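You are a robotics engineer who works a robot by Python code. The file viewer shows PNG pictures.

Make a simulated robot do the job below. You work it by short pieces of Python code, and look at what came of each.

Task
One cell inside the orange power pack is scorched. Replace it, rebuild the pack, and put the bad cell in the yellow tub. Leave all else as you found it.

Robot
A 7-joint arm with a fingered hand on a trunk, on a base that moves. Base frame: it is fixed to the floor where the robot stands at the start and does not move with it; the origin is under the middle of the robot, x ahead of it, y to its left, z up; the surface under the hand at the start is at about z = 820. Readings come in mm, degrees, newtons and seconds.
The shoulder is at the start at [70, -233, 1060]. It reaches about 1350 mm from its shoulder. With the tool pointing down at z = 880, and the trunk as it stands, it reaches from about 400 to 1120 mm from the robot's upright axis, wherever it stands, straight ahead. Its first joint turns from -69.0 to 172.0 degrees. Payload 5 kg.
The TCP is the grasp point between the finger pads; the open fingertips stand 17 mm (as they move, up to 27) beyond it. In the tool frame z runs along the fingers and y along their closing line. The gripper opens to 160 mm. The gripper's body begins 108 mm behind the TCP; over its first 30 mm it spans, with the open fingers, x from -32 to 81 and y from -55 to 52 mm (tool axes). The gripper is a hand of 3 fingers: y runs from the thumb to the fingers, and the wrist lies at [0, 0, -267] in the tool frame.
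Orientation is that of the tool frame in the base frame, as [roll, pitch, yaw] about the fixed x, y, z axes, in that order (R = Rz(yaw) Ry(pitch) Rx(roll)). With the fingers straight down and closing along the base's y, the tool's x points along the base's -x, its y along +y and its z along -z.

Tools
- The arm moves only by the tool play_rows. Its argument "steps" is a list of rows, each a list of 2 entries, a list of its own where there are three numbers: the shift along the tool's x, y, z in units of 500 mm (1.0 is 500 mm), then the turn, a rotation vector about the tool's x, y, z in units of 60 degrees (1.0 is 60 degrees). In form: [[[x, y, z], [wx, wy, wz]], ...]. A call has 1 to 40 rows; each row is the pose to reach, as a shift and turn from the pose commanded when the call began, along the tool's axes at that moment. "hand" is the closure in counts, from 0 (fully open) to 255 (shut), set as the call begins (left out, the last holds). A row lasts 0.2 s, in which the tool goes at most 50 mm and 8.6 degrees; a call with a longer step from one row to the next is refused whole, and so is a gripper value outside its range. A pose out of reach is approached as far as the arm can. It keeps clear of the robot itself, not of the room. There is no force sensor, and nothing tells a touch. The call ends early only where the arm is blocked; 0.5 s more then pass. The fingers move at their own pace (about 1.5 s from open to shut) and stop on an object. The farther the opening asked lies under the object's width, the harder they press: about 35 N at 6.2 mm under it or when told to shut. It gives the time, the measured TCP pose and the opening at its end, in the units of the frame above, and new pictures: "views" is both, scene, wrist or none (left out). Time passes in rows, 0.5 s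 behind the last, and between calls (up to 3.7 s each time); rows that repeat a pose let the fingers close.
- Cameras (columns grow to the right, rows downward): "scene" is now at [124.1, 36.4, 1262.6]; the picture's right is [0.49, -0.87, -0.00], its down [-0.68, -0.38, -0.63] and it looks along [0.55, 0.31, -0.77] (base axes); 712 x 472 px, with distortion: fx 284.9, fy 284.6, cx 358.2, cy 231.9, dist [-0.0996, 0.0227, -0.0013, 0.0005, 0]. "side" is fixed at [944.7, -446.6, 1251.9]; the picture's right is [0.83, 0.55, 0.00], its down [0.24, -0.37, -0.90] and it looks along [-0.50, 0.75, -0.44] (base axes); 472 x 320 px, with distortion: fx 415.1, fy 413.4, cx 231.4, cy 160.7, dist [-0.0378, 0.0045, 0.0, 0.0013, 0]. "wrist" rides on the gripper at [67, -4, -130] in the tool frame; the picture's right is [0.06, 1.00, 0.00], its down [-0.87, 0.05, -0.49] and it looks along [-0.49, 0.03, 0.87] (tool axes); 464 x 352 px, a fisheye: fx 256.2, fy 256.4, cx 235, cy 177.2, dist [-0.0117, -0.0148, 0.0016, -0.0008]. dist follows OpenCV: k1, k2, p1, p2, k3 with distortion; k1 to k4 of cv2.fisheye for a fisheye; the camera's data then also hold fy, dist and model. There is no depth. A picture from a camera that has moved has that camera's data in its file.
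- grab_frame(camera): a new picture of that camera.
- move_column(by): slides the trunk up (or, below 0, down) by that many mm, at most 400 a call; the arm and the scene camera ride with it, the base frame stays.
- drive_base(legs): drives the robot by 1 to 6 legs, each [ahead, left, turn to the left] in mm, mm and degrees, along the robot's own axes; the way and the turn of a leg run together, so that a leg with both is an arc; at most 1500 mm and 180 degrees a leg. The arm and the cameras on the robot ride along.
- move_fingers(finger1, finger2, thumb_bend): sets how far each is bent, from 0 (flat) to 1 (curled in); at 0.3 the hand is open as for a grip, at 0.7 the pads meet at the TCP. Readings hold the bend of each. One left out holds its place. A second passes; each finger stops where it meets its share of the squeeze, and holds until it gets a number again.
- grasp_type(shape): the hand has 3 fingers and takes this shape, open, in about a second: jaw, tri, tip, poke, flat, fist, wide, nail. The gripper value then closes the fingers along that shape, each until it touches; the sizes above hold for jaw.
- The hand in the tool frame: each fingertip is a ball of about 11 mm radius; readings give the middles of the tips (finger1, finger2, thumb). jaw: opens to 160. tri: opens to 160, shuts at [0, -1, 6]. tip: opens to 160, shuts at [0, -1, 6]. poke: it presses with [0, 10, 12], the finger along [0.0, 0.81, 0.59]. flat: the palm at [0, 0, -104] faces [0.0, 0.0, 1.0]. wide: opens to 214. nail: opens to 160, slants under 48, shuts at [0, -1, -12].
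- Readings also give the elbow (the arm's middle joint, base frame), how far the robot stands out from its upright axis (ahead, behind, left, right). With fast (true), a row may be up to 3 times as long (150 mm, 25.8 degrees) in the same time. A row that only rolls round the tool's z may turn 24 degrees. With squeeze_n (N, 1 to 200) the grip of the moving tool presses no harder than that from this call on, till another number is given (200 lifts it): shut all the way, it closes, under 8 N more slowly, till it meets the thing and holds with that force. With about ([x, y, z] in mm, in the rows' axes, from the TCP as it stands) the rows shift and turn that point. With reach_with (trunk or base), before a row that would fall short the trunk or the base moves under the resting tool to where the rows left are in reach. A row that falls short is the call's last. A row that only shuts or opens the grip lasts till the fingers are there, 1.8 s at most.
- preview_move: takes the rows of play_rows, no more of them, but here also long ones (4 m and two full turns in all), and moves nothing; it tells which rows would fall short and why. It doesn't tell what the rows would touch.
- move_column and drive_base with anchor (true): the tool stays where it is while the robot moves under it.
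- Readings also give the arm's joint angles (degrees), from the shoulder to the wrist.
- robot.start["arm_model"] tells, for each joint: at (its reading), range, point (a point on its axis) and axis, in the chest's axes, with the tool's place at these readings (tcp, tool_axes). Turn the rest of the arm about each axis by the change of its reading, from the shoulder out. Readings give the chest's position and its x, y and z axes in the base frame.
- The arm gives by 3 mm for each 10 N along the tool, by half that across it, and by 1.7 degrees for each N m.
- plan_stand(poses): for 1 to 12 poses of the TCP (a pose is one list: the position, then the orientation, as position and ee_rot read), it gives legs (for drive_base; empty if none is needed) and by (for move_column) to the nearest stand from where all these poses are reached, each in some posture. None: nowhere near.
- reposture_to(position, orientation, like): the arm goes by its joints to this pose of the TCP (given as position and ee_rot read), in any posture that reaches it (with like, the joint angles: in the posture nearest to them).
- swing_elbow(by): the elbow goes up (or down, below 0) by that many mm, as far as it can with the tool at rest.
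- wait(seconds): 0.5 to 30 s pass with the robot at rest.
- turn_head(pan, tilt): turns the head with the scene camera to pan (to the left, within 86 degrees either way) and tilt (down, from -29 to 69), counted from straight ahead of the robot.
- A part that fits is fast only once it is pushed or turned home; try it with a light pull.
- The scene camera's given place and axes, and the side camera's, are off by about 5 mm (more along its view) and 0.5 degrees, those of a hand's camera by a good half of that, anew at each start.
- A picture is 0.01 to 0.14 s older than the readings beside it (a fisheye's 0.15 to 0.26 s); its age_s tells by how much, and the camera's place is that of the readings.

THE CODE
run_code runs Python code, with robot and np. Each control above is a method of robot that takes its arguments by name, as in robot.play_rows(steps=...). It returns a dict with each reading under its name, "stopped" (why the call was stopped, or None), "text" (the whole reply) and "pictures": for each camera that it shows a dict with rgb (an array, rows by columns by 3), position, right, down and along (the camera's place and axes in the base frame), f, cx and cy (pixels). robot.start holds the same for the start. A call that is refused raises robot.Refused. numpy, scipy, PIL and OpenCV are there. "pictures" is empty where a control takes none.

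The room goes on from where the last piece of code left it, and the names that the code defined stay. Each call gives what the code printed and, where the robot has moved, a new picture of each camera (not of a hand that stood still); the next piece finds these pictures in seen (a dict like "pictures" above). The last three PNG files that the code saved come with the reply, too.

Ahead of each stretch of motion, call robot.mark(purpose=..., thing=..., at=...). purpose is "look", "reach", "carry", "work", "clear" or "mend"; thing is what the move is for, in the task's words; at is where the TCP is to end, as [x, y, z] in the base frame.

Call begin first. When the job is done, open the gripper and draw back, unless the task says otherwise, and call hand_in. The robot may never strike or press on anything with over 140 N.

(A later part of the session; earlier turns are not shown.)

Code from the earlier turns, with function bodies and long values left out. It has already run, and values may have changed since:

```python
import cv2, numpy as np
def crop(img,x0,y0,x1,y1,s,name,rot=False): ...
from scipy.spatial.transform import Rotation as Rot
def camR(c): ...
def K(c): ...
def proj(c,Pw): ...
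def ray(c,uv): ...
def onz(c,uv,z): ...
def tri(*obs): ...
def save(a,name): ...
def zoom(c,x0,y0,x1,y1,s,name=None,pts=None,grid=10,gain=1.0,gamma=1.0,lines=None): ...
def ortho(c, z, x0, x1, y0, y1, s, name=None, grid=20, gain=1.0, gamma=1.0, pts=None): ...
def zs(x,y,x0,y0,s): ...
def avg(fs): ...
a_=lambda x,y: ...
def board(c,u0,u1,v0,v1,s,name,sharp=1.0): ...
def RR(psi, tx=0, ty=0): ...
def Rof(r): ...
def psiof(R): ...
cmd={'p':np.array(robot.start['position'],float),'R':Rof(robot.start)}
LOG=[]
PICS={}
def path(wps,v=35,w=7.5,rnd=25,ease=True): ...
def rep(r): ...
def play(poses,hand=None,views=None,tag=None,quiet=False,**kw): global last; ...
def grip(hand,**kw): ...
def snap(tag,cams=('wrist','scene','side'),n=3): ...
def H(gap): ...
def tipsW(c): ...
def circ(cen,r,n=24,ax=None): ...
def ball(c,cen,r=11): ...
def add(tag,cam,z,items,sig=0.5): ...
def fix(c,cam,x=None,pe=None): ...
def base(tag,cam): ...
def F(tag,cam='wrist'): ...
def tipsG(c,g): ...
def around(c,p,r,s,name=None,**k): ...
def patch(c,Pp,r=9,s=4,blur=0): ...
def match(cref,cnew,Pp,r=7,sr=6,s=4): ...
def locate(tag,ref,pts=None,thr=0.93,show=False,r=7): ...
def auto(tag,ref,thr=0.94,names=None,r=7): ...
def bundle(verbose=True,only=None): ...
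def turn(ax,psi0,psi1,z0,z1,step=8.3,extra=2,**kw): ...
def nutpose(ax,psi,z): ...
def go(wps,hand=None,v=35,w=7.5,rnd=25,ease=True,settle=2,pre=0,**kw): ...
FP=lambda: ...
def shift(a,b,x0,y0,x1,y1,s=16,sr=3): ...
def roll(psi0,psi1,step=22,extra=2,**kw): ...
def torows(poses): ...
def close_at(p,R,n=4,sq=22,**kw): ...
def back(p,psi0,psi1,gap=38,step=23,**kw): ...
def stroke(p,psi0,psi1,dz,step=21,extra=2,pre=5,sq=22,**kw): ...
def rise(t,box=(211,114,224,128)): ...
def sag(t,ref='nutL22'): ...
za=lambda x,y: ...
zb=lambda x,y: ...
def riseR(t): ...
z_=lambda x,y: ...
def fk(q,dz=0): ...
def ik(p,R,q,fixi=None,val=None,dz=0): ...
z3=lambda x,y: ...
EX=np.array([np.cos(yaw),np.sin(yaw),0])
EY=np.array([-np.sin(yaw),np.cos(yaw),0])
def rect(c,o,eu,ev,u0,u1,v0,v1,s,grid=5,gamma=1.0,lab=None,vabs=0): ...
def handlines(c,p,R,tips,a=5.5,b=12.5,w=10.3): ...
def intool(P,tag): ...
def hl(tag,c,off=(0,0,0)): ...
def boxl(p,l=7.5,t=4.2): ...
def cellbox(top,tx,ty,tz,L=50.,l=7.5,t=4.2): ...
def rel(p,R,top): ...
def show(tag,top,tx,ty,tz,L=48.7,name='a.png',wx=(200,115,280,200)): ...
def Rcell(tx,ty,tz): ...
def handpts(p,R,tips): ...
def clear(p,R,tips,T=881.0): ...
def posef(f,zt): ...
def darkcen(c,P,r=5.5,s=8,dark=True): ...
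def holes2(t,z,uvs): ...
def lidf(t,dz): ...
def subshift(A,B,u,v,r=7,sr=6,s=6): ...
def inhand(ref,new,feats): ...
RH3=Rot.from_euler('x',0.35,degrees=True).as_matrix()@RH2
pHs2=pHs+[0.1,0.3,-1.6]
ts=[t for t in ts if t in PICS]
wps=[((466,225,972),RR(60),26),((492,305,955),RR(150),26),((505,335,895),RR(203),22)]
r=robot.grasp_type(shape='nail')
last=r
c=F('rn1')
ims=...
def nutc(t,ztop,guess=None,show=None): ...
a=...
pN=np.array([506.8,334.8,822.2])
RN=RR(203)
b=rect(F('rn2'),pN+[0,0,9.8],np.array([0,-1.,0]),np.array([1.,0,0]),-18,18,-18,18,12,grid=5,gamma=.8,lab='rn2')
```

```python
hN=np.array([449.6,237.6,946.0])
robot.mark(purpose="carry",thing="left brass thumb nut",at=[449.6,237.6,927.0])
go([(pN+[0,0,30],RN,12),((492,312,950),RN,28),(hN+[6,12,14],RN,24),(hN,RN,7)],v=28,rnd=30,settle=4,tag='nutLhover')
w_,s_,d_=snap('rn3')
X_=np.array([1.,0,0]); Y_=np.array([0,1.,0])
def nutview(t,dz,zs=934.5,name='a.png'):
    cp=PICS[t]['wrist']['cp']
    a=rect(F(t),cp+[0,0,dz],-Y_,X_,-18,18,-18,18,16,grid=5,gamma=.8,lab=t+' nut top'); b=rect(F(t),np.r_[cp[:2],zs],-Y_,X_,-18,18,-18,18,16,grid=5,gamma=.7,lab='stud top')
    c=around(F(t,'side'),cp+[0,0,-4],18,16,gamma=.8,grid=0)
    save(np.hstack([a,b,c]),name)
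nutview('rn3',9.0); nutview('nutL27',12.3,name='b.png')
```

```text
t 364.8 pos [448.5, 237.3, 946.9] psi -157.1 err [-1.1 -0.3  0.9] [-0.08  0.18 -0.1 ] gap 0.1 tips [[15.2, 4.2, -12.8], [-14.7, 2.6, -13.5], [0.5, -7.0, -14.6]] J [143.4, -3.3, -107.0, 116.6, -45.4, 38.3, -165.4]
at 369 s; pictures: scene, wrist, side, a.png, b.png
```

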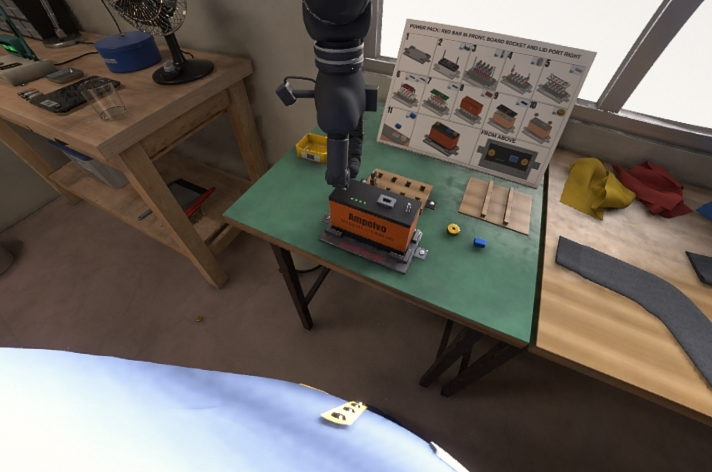

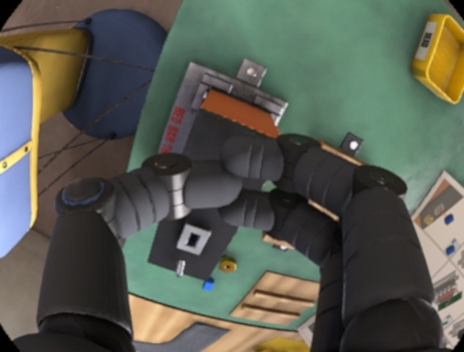

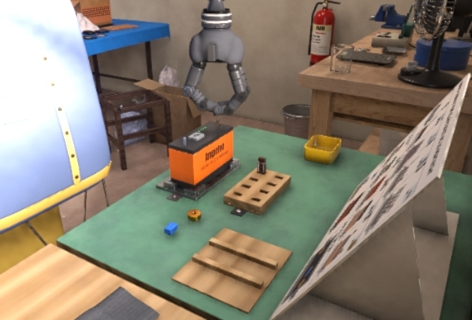

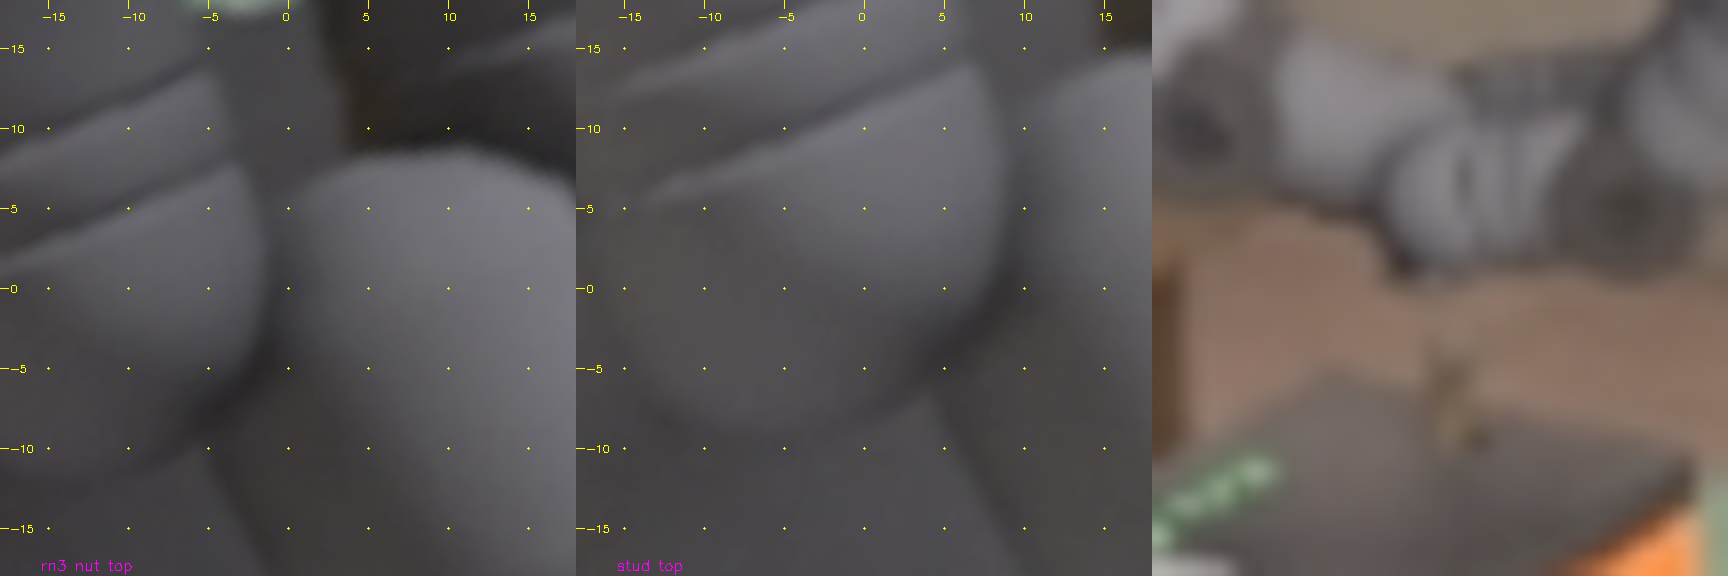

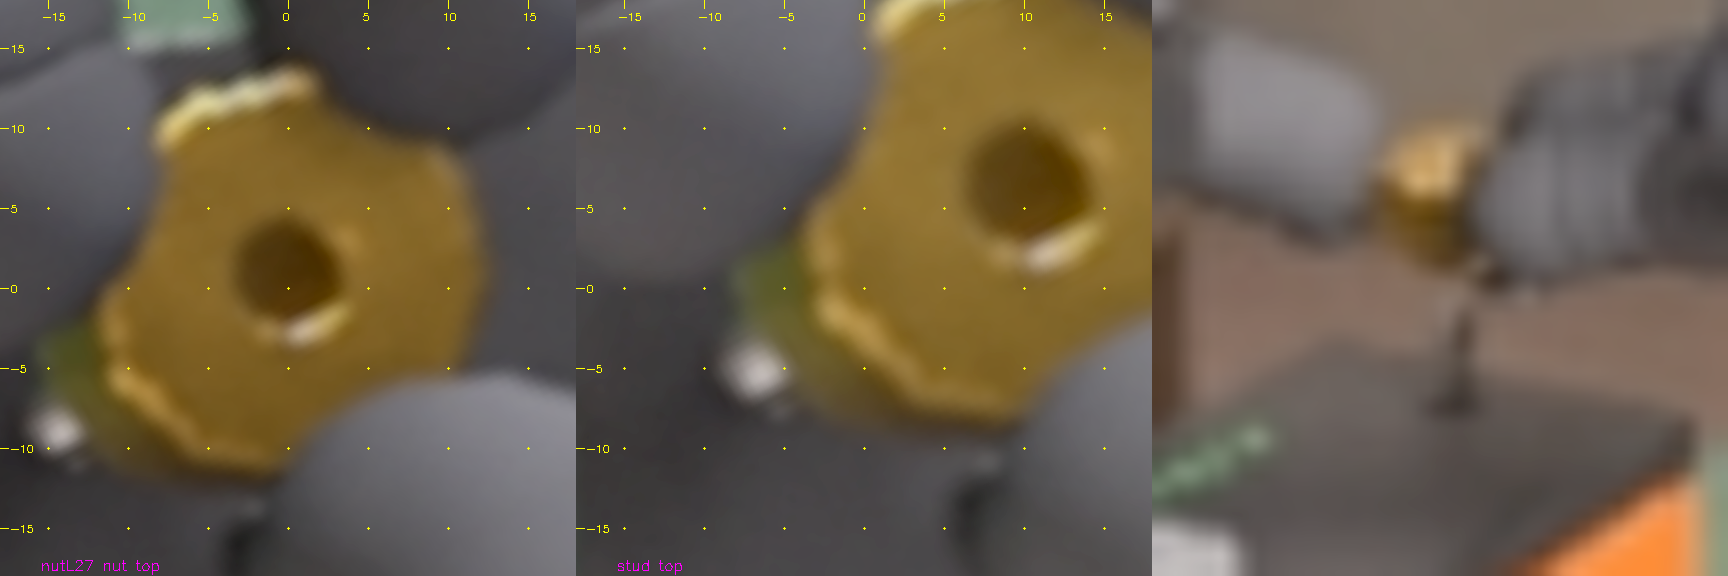

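```python
cs_=F('rn3','scene')
zoom(cs_,100,200,340,380,5,'a.png',grid=20,gamma=.75)
zoom(cs_,184,304,214,334,24,'b.png',grid=5,gamma=.7)
print(onz(cs_,np.array([199.3,319.]),6))
d=np.abs(PICS['rn3']['scene']['rgb'].astype(float)-PICS['rn2']['scene']['rgb'].astype(float)).sum(2)
save(np.clip(np.dstack([d]*3)*2,0,255).astype(np.uint8),'c.png')
```

```text
[195.24085221 928.96151648   6.        ]
at 369 s; pictures: a.png, b.png, c.png
```

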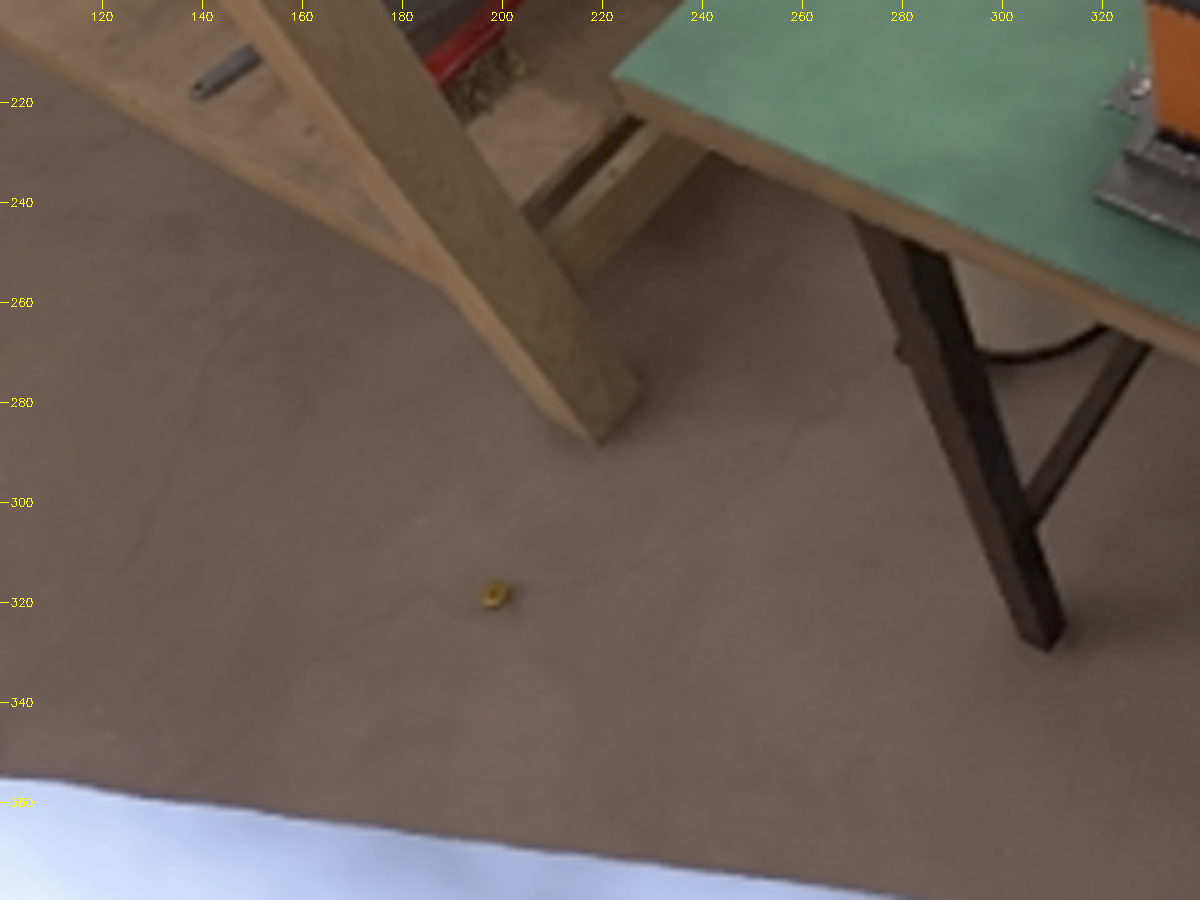

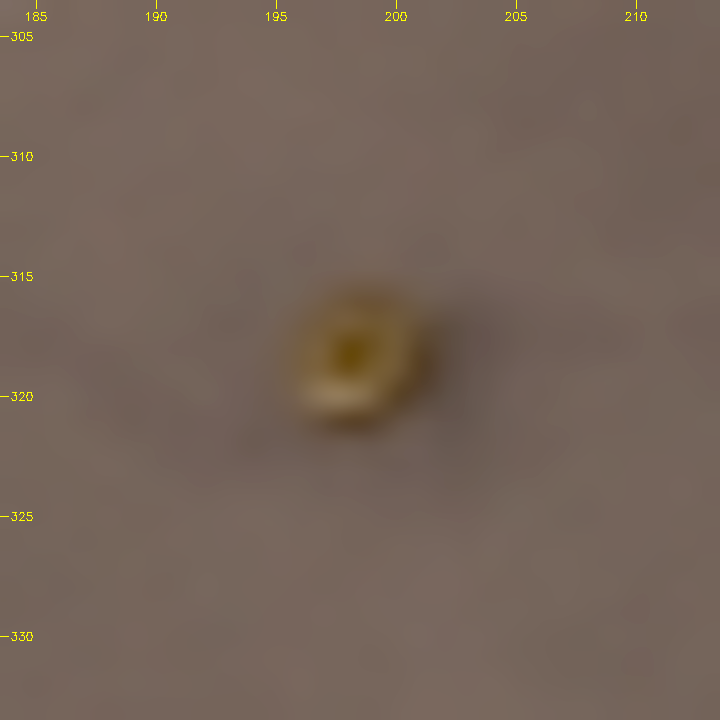

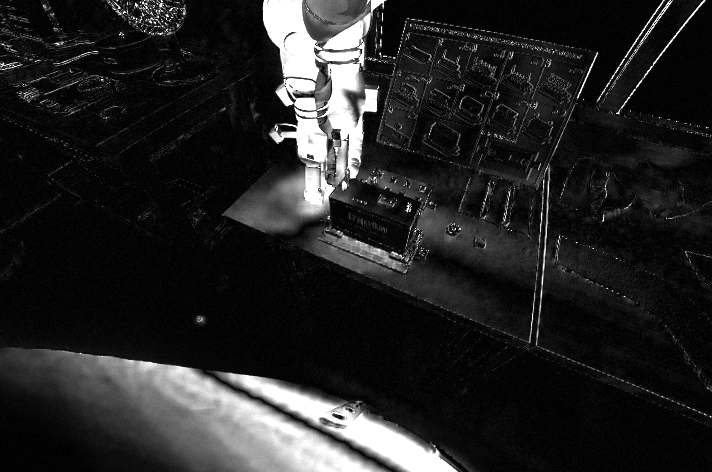

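```python
import inspect
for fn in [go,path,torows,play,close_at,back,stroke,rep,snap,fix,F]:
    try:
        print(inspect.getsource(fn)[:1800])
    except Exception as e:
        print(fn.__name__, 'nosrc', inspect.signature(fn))
snap('s0')
save(cv2.resize(PICS['s0']['scene']['rgb'],None,fx=2,fy=2,interpolation=cv2.INTER_CUBIC),'a.png')
save(cv2.resize(PICS['s0']['side']['rgb'],None,fx=2.5,fy=2.5,interpolation=cv2.INTER_CUBIC),'b.png')
save(cv2.resize(PICS['s0']['wrist']['rgb'],None,fx=2.5,fy=2.5,interpolation=cv2.INTER_CUBIC),'c.png')
print(last['text'])
```

```text
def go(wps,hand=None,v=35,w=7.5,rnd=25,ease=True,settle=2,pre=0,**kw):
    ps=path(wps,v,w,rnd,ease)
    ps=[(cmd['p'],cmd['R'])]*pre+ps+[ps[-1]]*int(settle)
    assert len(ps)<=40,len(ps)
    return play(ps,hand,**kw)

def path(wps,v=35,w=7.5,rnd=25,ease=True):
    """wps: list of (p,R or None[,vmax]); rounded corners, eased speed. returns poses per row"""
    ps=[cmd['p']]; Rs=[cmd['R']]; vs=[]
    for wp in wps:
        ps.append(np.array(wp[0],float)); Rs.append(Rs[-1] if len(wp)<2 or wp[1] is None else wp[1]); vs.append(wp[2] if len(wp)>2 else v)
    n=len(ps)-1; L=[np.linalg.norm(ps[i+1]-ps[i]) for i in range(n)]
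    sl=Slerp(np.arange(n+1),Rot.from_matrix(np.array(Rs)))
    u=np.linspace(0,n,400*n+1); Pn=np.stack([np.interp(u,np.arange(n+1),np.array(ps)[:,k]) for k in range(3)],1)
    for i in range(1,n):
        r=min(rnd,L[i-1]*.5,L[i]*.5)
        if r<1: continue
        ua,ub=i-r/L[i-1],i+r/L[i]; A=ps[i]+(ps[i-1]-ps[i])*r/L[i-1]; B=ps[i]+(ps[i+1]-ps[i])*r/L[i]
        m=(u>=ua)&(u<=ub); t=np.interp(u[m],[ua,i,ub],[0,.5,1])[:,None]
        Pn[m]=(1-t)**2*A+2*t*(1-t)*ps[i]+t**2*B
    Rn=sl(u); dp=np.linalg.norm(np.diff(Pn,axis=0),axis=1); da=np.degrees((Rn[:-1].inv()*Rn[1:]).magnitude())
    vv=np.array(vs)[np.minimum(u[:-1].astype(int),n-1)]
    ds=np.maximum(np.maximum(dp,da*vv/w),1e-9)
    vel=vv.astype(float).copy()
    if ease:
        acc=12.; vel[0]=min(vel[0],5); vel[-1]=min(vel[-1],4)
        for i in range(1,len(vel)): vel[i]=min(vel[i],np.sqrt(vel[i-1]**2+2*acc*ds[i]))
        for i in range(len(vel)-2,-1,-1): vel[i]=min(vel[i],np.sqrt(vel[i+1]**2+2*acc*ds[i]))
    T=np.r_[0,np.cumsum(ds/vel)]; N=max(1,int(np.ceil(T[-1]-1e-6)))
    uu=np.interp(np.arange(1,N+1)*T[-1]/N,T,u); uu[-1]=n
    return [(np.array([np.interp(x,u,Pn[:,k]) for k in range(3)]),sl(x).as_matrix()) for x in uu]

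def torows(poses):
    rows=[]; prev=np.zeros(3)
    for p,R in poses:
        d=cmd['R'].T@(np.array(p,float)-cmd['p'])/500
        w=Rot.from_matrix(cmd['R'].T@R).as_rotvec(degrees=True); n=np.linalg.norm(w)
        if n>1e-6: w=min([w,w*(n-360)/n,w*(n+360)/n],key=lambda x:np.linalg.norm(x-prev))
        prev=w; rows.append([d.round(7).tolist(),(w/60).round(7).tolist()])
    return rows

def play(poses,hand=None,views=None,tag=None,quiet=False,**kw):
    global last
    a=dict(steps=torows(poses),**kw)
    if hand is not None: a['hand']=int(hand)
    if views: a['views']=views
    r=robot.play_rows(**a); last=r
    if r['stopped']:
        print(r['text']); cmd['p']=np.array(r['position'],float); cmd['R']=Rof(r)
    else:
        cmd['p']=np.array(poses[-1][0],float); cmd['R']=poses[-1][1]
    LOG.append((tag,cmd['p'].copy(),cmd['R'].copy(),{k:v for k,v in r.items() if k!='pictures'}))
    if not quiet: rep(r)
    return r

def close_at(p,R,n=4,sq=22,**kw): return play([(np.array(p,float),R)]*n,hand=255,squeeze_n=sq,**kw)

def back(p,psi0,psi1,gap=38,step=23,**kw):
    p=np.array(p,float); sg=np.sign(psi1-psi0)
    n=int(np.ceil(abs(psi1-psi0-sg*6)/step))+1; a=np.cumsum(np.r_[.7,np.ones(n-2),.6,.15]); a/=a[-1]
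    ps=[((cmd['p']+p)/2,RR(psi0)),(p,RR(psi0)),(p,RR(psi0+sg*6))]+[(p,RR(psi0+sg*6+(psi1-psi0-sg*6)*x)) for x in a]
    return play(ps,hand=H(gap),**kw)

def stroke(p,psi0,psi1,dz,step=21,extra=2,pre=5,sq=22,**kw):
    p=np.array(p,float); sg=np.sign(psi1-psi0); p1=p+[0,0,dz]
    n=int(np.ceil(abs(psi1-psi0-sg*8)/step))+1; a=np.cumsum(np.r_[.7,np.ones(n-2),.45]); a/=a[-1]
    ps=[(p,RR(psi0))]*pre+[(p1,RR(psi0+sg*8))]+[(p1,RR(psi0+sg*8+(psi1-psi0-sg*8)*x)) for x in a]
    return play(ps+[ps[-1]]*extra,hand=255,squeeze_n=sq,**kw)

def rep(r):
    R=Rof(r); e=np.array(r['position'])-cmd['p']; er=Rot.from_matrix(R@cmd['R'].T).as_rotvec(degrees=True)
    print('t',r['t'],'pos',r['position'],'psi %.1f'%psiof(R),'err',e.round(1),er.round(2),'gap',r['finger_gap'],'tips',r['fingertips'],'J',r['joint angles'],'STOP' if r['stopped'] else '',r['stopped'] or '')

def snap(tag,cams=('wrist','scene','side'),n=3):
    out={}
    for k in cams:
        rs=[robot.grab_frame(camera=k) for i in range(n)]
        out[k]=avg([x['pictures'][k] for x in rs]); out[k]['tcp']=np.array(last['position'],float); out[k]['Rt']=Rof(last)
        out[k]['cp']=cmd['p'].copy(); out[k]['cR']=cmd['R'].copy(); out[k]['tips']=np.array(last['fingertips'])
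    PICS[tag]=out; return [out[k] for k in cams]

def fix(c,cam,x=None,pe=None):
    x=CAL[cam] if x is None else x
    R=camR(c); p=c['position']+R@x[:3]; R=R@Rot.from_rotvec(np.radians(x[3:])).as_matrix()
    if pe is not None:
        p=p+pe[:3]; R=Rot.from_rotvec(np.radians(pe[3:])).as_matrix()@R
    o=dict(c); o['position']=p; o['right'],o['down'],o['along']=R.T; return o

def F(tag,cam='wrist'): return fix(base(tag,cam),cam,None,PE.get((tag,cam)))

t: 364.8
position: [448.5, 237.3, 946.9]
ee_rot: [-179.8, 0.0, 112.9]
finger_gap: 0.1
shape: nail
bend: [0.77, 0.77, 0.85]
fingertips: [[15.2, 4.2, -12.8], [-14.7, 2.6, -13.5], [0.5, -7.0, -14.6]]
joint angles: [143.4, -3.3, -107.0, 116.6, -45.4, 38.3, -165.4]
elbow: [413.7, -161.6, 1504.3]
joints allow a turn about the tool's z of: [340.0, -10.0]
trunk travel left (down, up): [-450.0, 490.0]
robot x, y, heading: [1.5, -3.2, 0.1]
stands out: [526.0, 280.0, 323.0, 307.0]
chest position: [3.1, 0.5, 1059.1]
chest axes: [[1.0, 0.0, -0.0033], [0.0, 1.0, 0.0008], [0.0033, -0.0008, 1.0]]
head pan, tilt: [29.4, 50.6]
at 375 s; pictures: a.png, b.png, c.png
```

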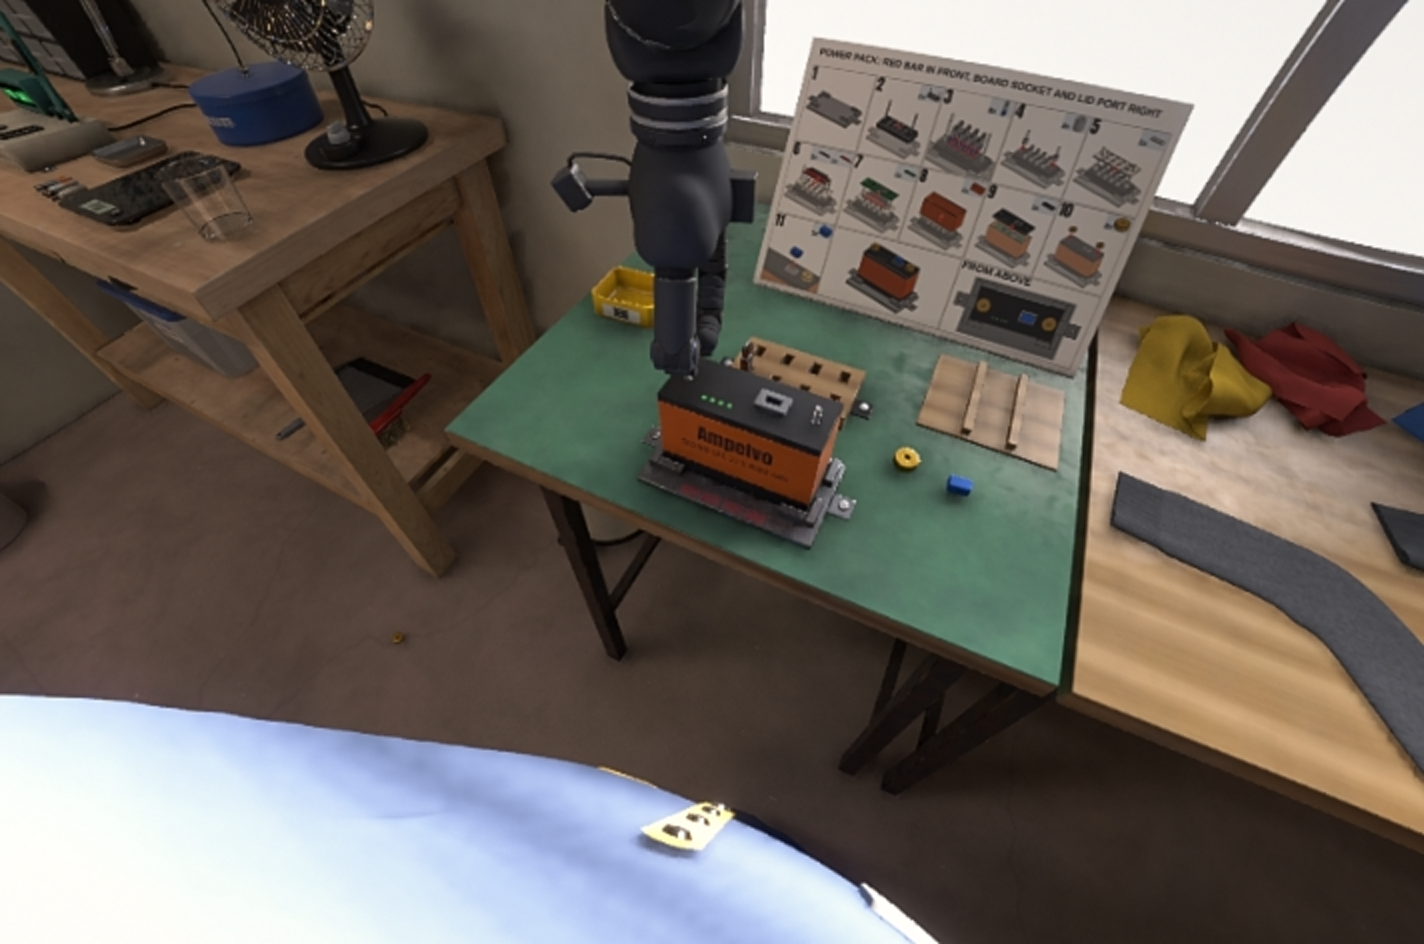

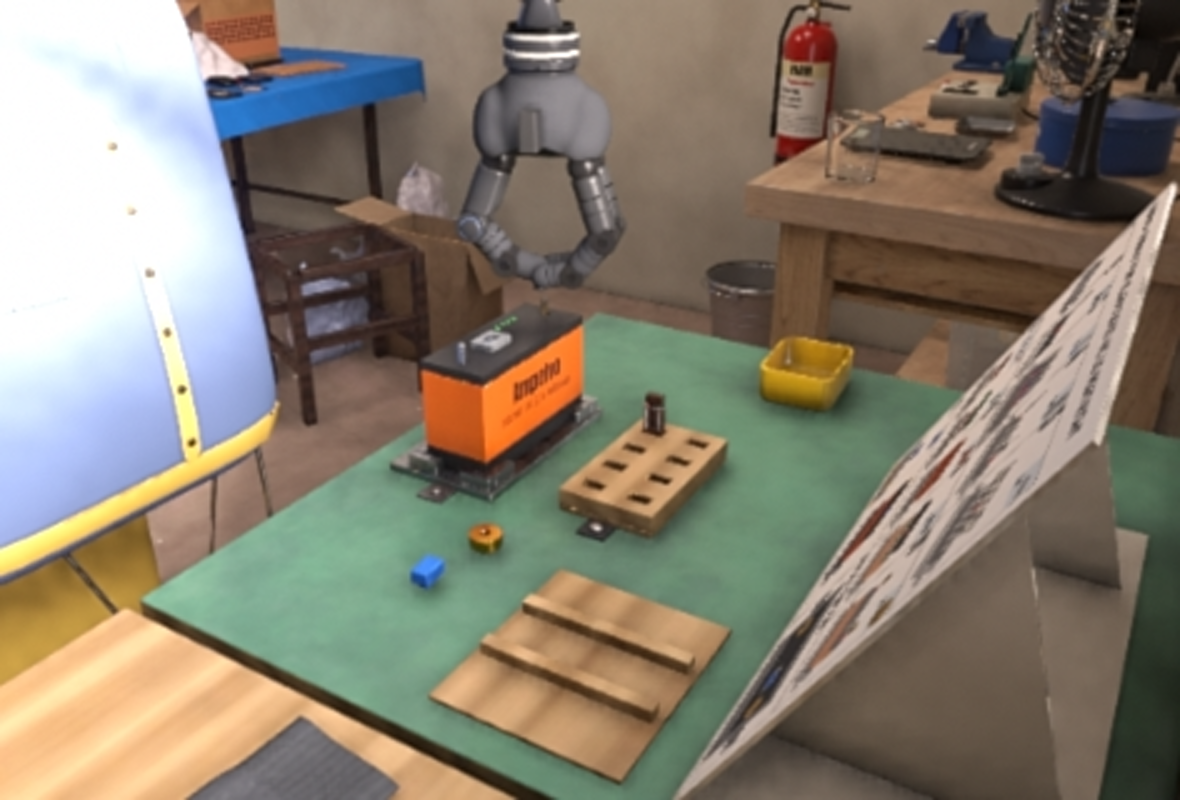

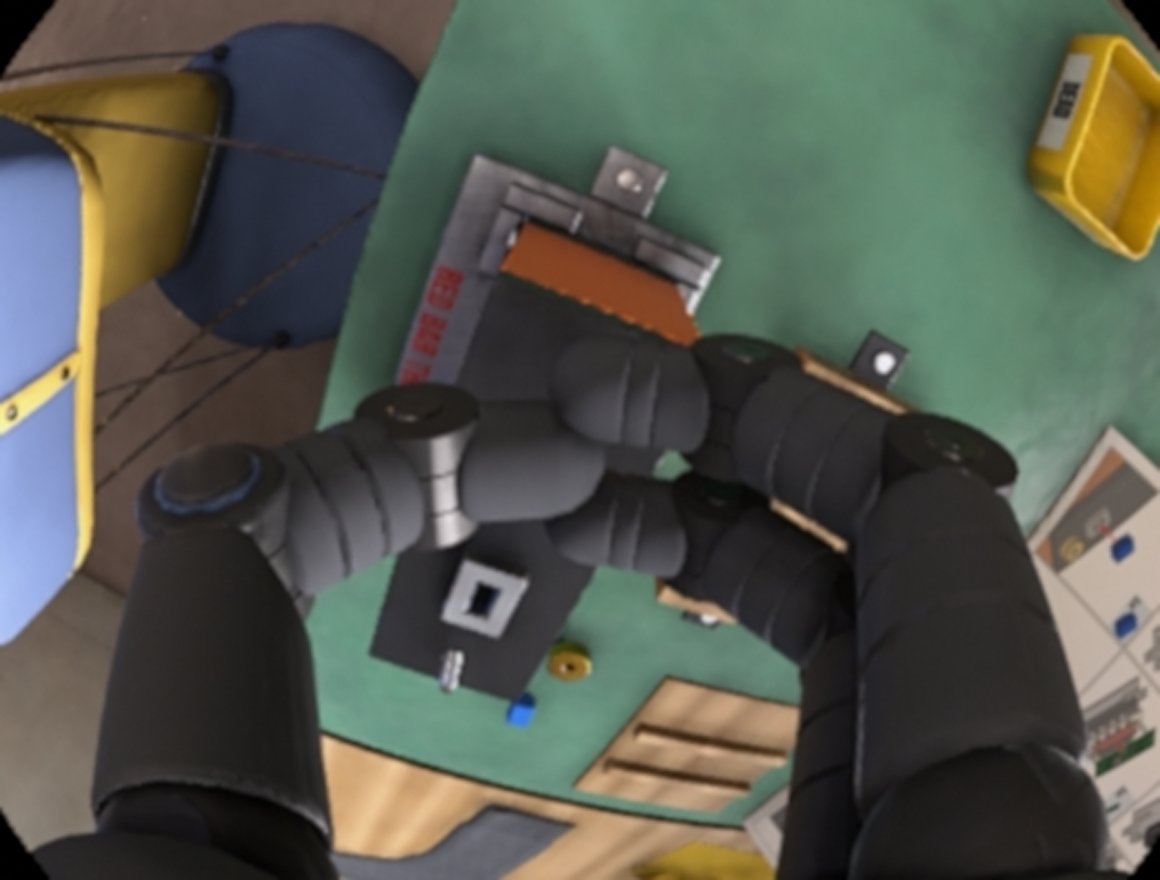

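```python
for t in ['nutR13','nutR14','nutR15','rn1','rn2','nutL26','nutL27','nutL28']:
    if t in PICS: print(t,PICS[t]['wrist']['cp'].round(1),round(psiof(PICS[t]['wrist']['cR']),1),PICS[t]['wrist']['tips'].tolist())
a=ortho(F('nutR15'),832,512,562,17,67,12,grid=5,gamma=.8)
b=ortho(F('s0'),832,512,562,17,67,12,grid=5,gamma=.8)
c=ortho(F('s0','scene'),832,512,562,17,67,12,grid=5,gamma=.8)
d=ortho(F('s0','side'),832,512,562,17,67,12,grid=5,gamma=.8)
save(np.vstack([np.hstack([a,b]),np.hstack([c,d])]),'a.png')
u,v=proj(F('s0','side'),[537,42,828])[0].round().astype(int)
print(shift(PICS['nutR15']['side'],PICS['s0']['side'],u-10,v-8,u+10,v+8))
save(cv2.resize(PICS['nutR15']['wrist']['rgb'],None,fx=2.5,fy=2.5,interpolation=cv2.INTER_CUBIC),'b.png')
for l in LOG:
    if l[0] and (str(l[0]).startswith('nutR1') or str(l[0]).startswith('rn') or str(l[0]).startswith('nutL2')): print(l[0],l[1].round(1),round(psiof(l[2]),1),(np.array(l[3]['position'])-l[1]).round(1),l[3]['finger_gap'],l[3]['fingertips'])
```

```text
nutR13 [456.7 118.3 947. ] -157.0 [[15.4, 11.0, -11.8], [-14.8, 14.3, -11.4], [0.2, -19.9, -11.7]]
nutR14 [537.  42. 825.] -177.0 [[15.4, 11.0, -11.8], [-14.8, 14.3, -11.4], [0.2, -19.9, -11.7]]
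nutR15 [537.  42. 880.] -177.0 [[15.2, 29.7, -11.9], [-15.2, 30.4, -11.6], [-0.9, -31.7, -13.8]]
rn1 [505. 335. 862.] -157.0 [[14.6, 31.0, -12.0], [-14.6, 30.3, -11.7], [-0.1, -32.0, -13.0]]
rn2 [506.8 334.8 822.2] -157.0 [[15.3, 16.7, -11.1], [-14.4, 12.5, -11.7], [-0.3, -19.3, -14.0]]
nutL26 [449.7 237.6 927.4] -155.0 [[15.3, 13.6, -11.8], [-15.5, 14.4, -12.0], [0.3, -19.8, -14.2]]
nutL27 [449.7 237.6 942. ] -155.0 [[15.3, 13.6, -11.8], [-15.5, 14.4, -12.0], [0.3, -19.8, -14.2]]
nutL28 [505.  335.  821.3] -155.0 [[15.3, 13.6, -11.8], [-15.5, 14.4, -12.0], [0.3, -19.8, -14.2]]
(0.0, -0.06)
nutL2 [449.4 237.4 937.8] -115.0 [0.2 1.2 1.5] 48.5 [[15.9, 36.0, 6.2], [-14.5, 34.6, 5.1], [0.3, -36.0, 4.9]]
at 375 s; pictures: a.png, b.png
```

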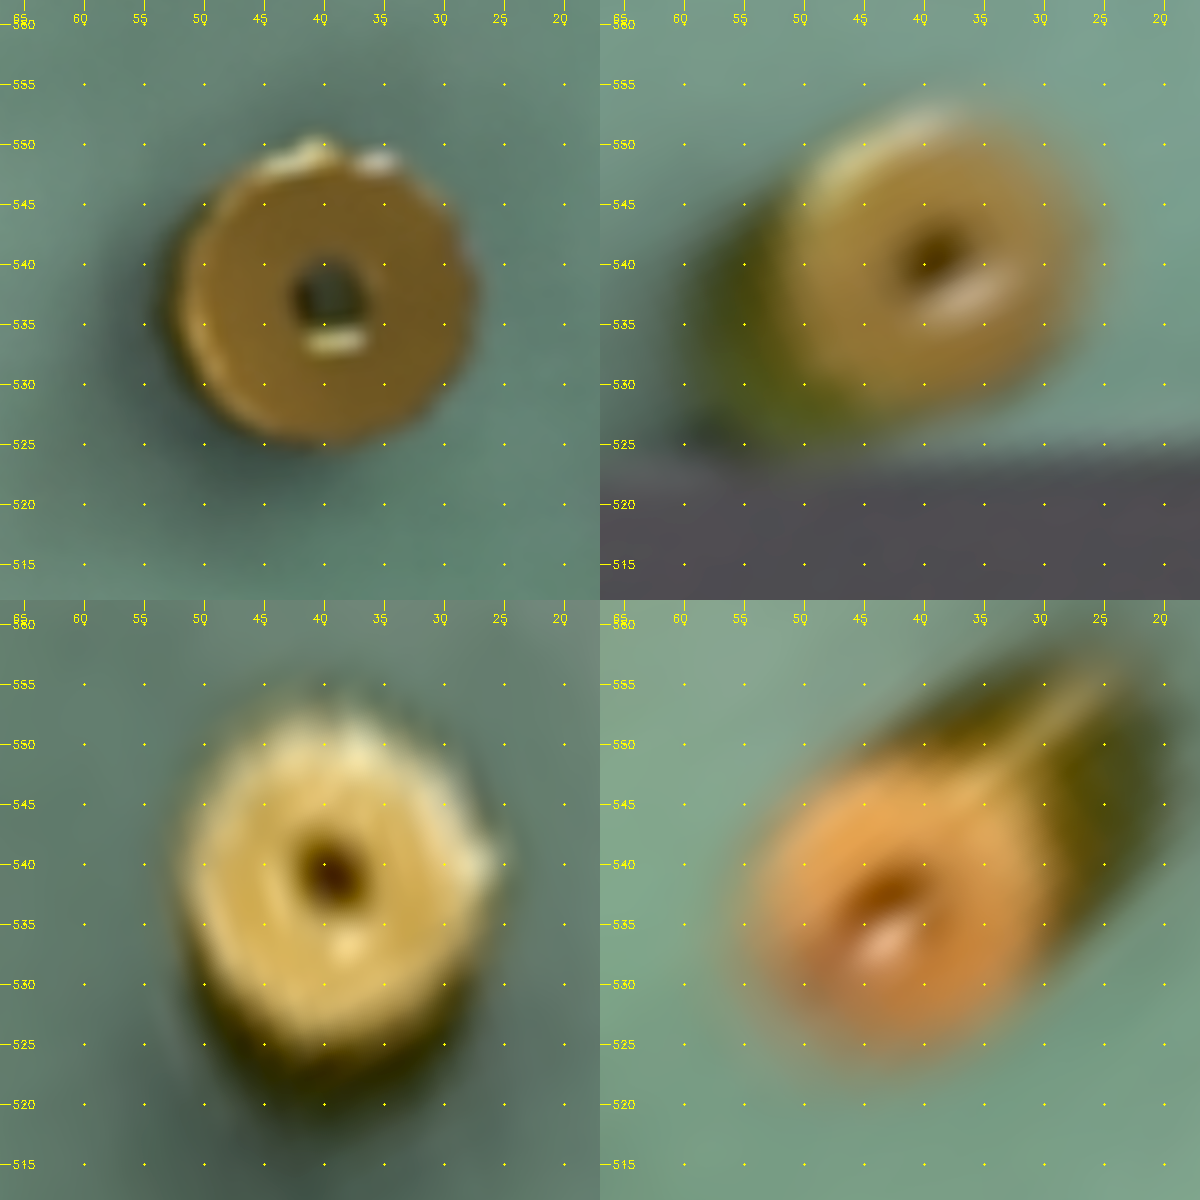

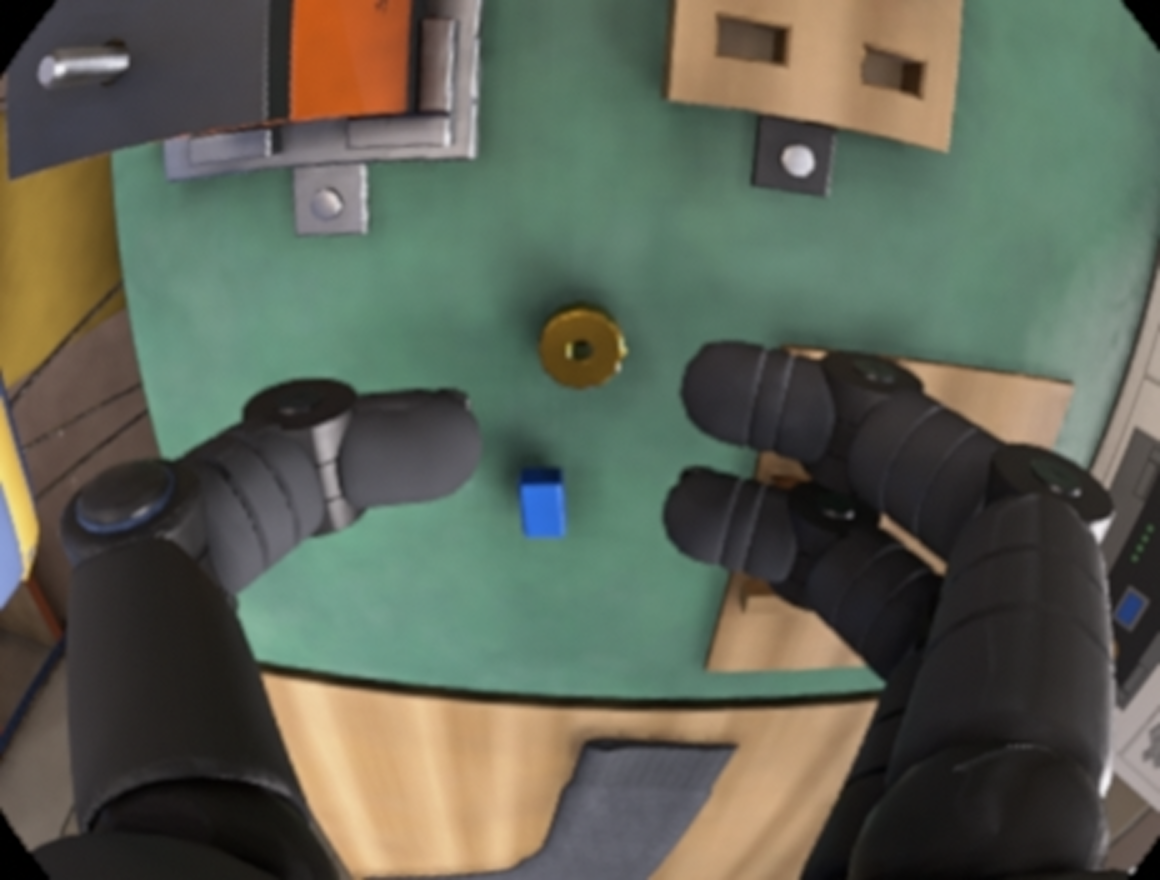

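```python
ims=[]
for t in ['nutL27','nutL28','rn2','nutR13','nutR14']:
    c=F(t); cp=PICS[t]['wrist']['cp']; cR=PICS[t]['wrist']['cR']
    dz={'nutL27':12.3,'nutL28':12.3,'rn2':10.5,'nutR13':8,'nutR14':8}[t]
    ims.append(rect(c,cp+[0,0,dz],cR[:,1],cR[:,0],-20,20,-20,20,12,grid=5,gamma=.7,lab=t))
ims.append(np.zeros_like(ims[0]))
save(np.vstack([np.hstack(ims[:3]),np.hstack(ims[3:])]),'a.png')
for l in LOG[-14:]: print(l[0],l[1].round(1),round(psiof(l[2]),1),(np.array(l[3]['position'])-l[1]).round(1),l[3]['finger_gap'],l[3]['fingertips'])
for l in LOG:
    if abs(l[1][0]-537)<1 and abs(l[1][1]-42)<1 or abs(l[1][0]-505)<1 and abs(l[1][1]-335)<1: print(l[0],l[1].round(1),round(psiof(l[2]),1),(np.array(l[3]['position'])-l[1]).round(1),l[3]['finger_gap'],l[3]['fingertips'])
```

```text
brdseat [450.6 179.6 898.5] 3.5 [-1.7  0.8  2.6] 42.9 [[14.6, 30.6, 6.8], [-14.3, 29.5, 5.7], [-0.2, -34.9, 5.0]]
relB2 [451.6 182.6 936.5] 3.5 [-0.7  0.2  1.8] 65.2 [[14.8, 43.0, 7.0], [-14.9, 43.0, 6.9], [0.4, -45.4, 4.7]]
overH2 [425. 400. 926.] 3.2 [-0.9  0.8 -0.2] 77.6 [[15.5, 48.9, 6.9], [-14.4, 49.0, 5.9], [0.2, -50.2, 4.6]]
downH2 [424.6 399.8 889.5] 3.2 [-0.5  0.6 -0.2] 77.6 [[15.5, 48.9, 6.9], [-14.4, 49.0, 5.9], [0.2, -50.2, 4.6]]
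gripH2 [424.6 399.8 889.5] 3.2 [-0.3  0.6 -0.5] 54.0 [[14.5, 37.1, 5.9], [-15.6, 36.8, 5.8], [-0.4, -38.6, 3.6]]
houshover [ 452.6  177.7 1004.5] 3.5 [-1.5  1.3  0.5] 54.0 [[14.5, 37.1, 5.9], [-15.6, 36.8, 5.8], [-0.4, -38.6, 3.6]]
hous_on1 [452.4 177.5 937.5] 3.4 [-1.5  0.5  1.4] 53.8 [[14.5, 37.1, 5.9], [-15.6, 36.8, 5.8], [-0.4, -38.6, 3.6]]
hous_seat [452.5 177.8 912.9] 3.4 [-0.1  0.1  1.9] 54.0 [[14.5, 37.1, 5.9], [-15.6, 36.8, 5.8], [-0.4, -38.6, 3.6]]
relH2 [453.5 180.8 959.9] 3.4 [-1.7  0.5  2.1] 75.4 [[14.6, 47.8, 6.2], [-14.8, 48.3, 6.4], [-0.2, -49.6, 4.7]]
toNutL [505. 335. 895.] -157.0 [1.7 1.  1.4] 75.4 [[14.6, 47.8, 6.2], [-14.8, 48.3, 6.4], [-0.2, -49.6, 4.7]]
overNutL [505. 335. 862.] -157.0 [-1.5  0.1 -0.3] 38.6 [[14.6, 31.0, -12.0], [-14.6, 30.3, -11.7], [-0.1, -32.0, -13.0]]
downNL [506.8 334.8 822.2] -157.0 [-0.8 -0.9  0.9] 38.6 [[14.6, 31.0, -12.0], [-14.6, 30.3, -11.7], [-0.1, -32.0, -13.0]]
gripNL [506.8 334.8 822.2] -157.0 [-0.4 -0.3  2.3] 11.6 [[15.3, 16.7, -11.1], [-14.4, 12.5, -11.7], [-0.3, -19.3, -14.0]]
nutLhover [449.6 237.6 946. ] -157.0 [-1.1 -0.3  0.9] 0.1 [[15.2, 4.2, -12.8], [-14.7, 2.6, -13.5], [0.5, -7.0, -14.6]]
setL [505.  335.  821.3] -155.0 [-0.7 -0.2  0.9] 10.5 [[15.3, 13.6, -11.8], [-15.5, 14.4, -12.0], [0.3, -19.8, -14.2]]
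relL [505.  335.  879.3] -155.0 [-0.2  1.3  1.8] 38.5 [[15.2, 28.4, -11.8], [-15.3, 29.6, -12.8], [-0.6, -30.4, -13.2]]
setR [537.  42. 825.] -177.0 [-0.5  0.8  2.2] 7.6 [[15.4, 11.0, -11.8], [-14.8, 14.3, -11.4], [0.2, -19.9, -11.7]]
relR [537.  42. 880.] -177.0 [0.1 0.8 1.6] 36.7 [[15.2, 29.7, -11.9], [-15.2, 30.4, -11.6], [-0.9, -31.7, -13.8]]
toNutL [505. 335. 895.] -157.0 [1.7 1.  1.4] 75.4 [[14.6, 47.8, 6.2], [-14.8, 48.3, 6.4], [-0.2, -49.6, 4.7]]
overNutL [505. 335. 862.] -157.0 [-1.5  0.1 -0.3] 38.6 [[14.6, 31.0, -12.0], [-14.6, 30.3, -11.7], [-0.1, -32.0, -13.0]]
at 375 s; pictures: a.png
```

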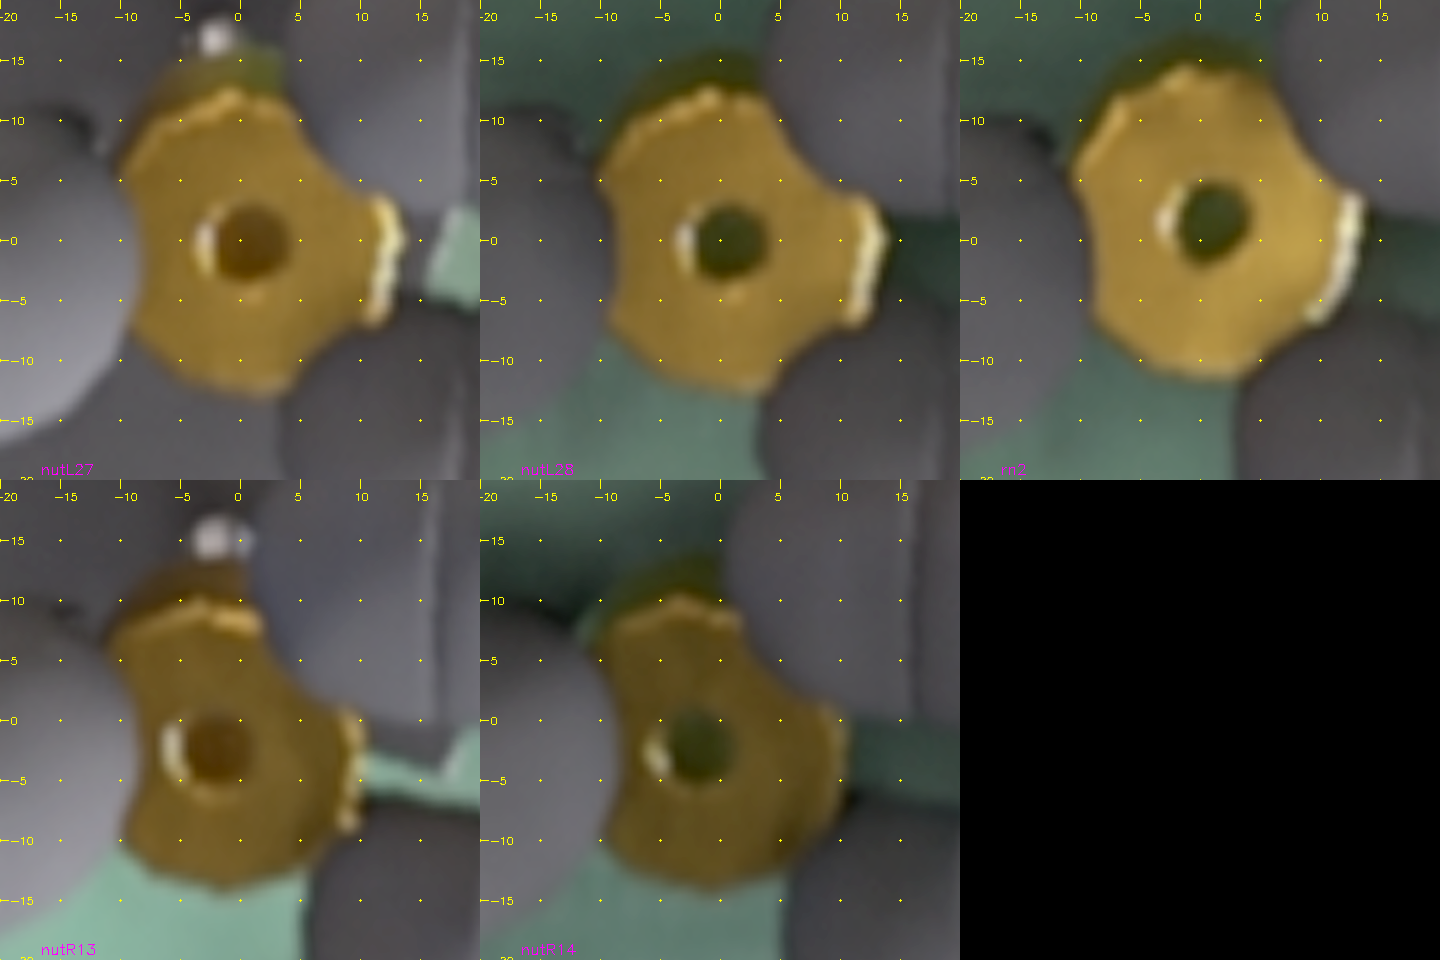

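```python
robot.mark(purpose="reach",thing="right nut",at=[537,40,822])
go([((470,205,962),RR(200)),((537,40.3,945),RR(183)),((537,40.3,870),None),((537,40.3,828),None,12)],hand=H(36),v=35,settle=3,squeeze_n=5,tag='overNR')
snap('rr1')
def nv(t,dz,lab=None):
    cp=PICS[t]['wrist']['cp']; cR=PICS[t]['wrist']['cR']
    return rect(F(t),cp+[0,0,dz],cR[:,1],cR[:,0],-20,20,-20,20,12,grid=5,gamma=.7,lab=(lab or t)+' dz%.1f'%dz)
save(np.hstack([nv('rr1',4),nv('rr1',6),around(F('rr1','side'),cmd['p'],20,12,gamma=.8,grid=0)]),'a.png')
locate('rr1','nutR15',pts=None)
```

```text
t 378.6 pos [535.5, 39.9, 830.2] psi -177.1 err [-1.5 -0.4  2.2] [-0.19 -0.11 -0.1 ] gap 35.7 tips [[15.1, 28.7, -11.1], [-14.7, 28.3, -12.4], [0.8, -29.8, -13.0]] J [135.1, 11.3, -122.6, 127.6, -47.0, 22.7, -160.7]  
TCP off cmd [ 0.17 -0.47  0.26] rot [-0.26 -0.45 -0.18] n 9 inl 7
at 379 s; pictures: scene, wrist, side, a.png
```

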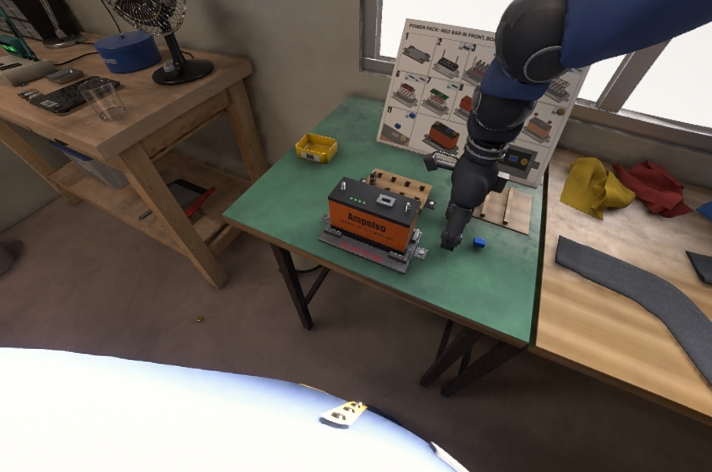

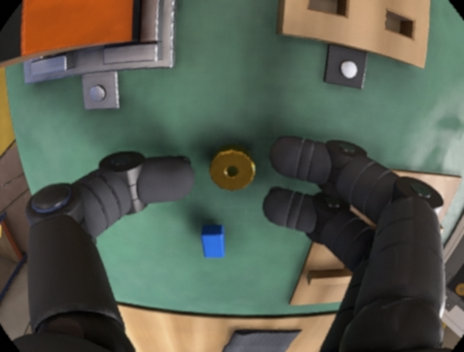

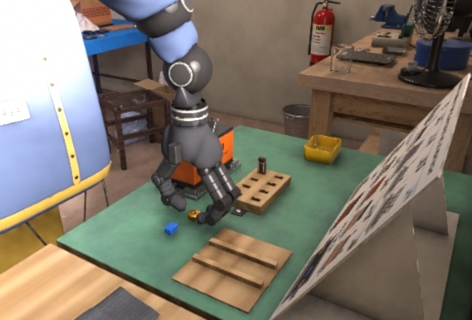

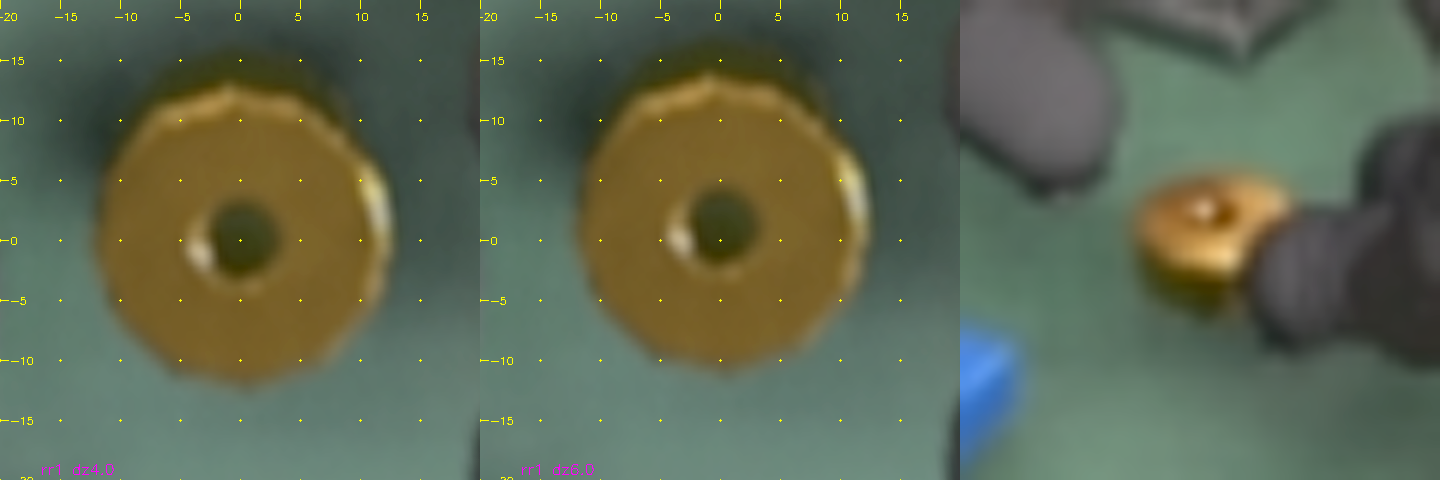

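```python
p=np.array([537,40.3,828.])
play([(p+[0,0,-d],RR(183)) for d in (2.5,5,6.5,7.5,7.5)],tag='downNR')
snap('rr2')
save(np.hstack([nv('rr2',10),nv('rr2',11.5),around(F('rr2','side'),cmd['p'],20,12,gamma=.8,grid=0)]),'a.png')
locate('rr2','rr1')
```

```text
t 379.7 pos [536.3, 39.9, 822.7] psi -177.1 err [-0.7 -0.4  2.2] [-0.19 -0.11 -0.1 ] gap 35.7 tips [[15.1, 28.7, -11.1], [-14.7, 28.3, -12.4], [0.8, -29.8, -13.0]] J [134.4, 11.0, -122.8, 127.7, -46.9, 21.9, -160.6]  
TCP off cmd [ 0.    0.66 -0.2 ] rot [ 0.04 -0.02  0.02] n 13 inl 10
at 380 s; pictures: scene, wrist, side, a.png
```

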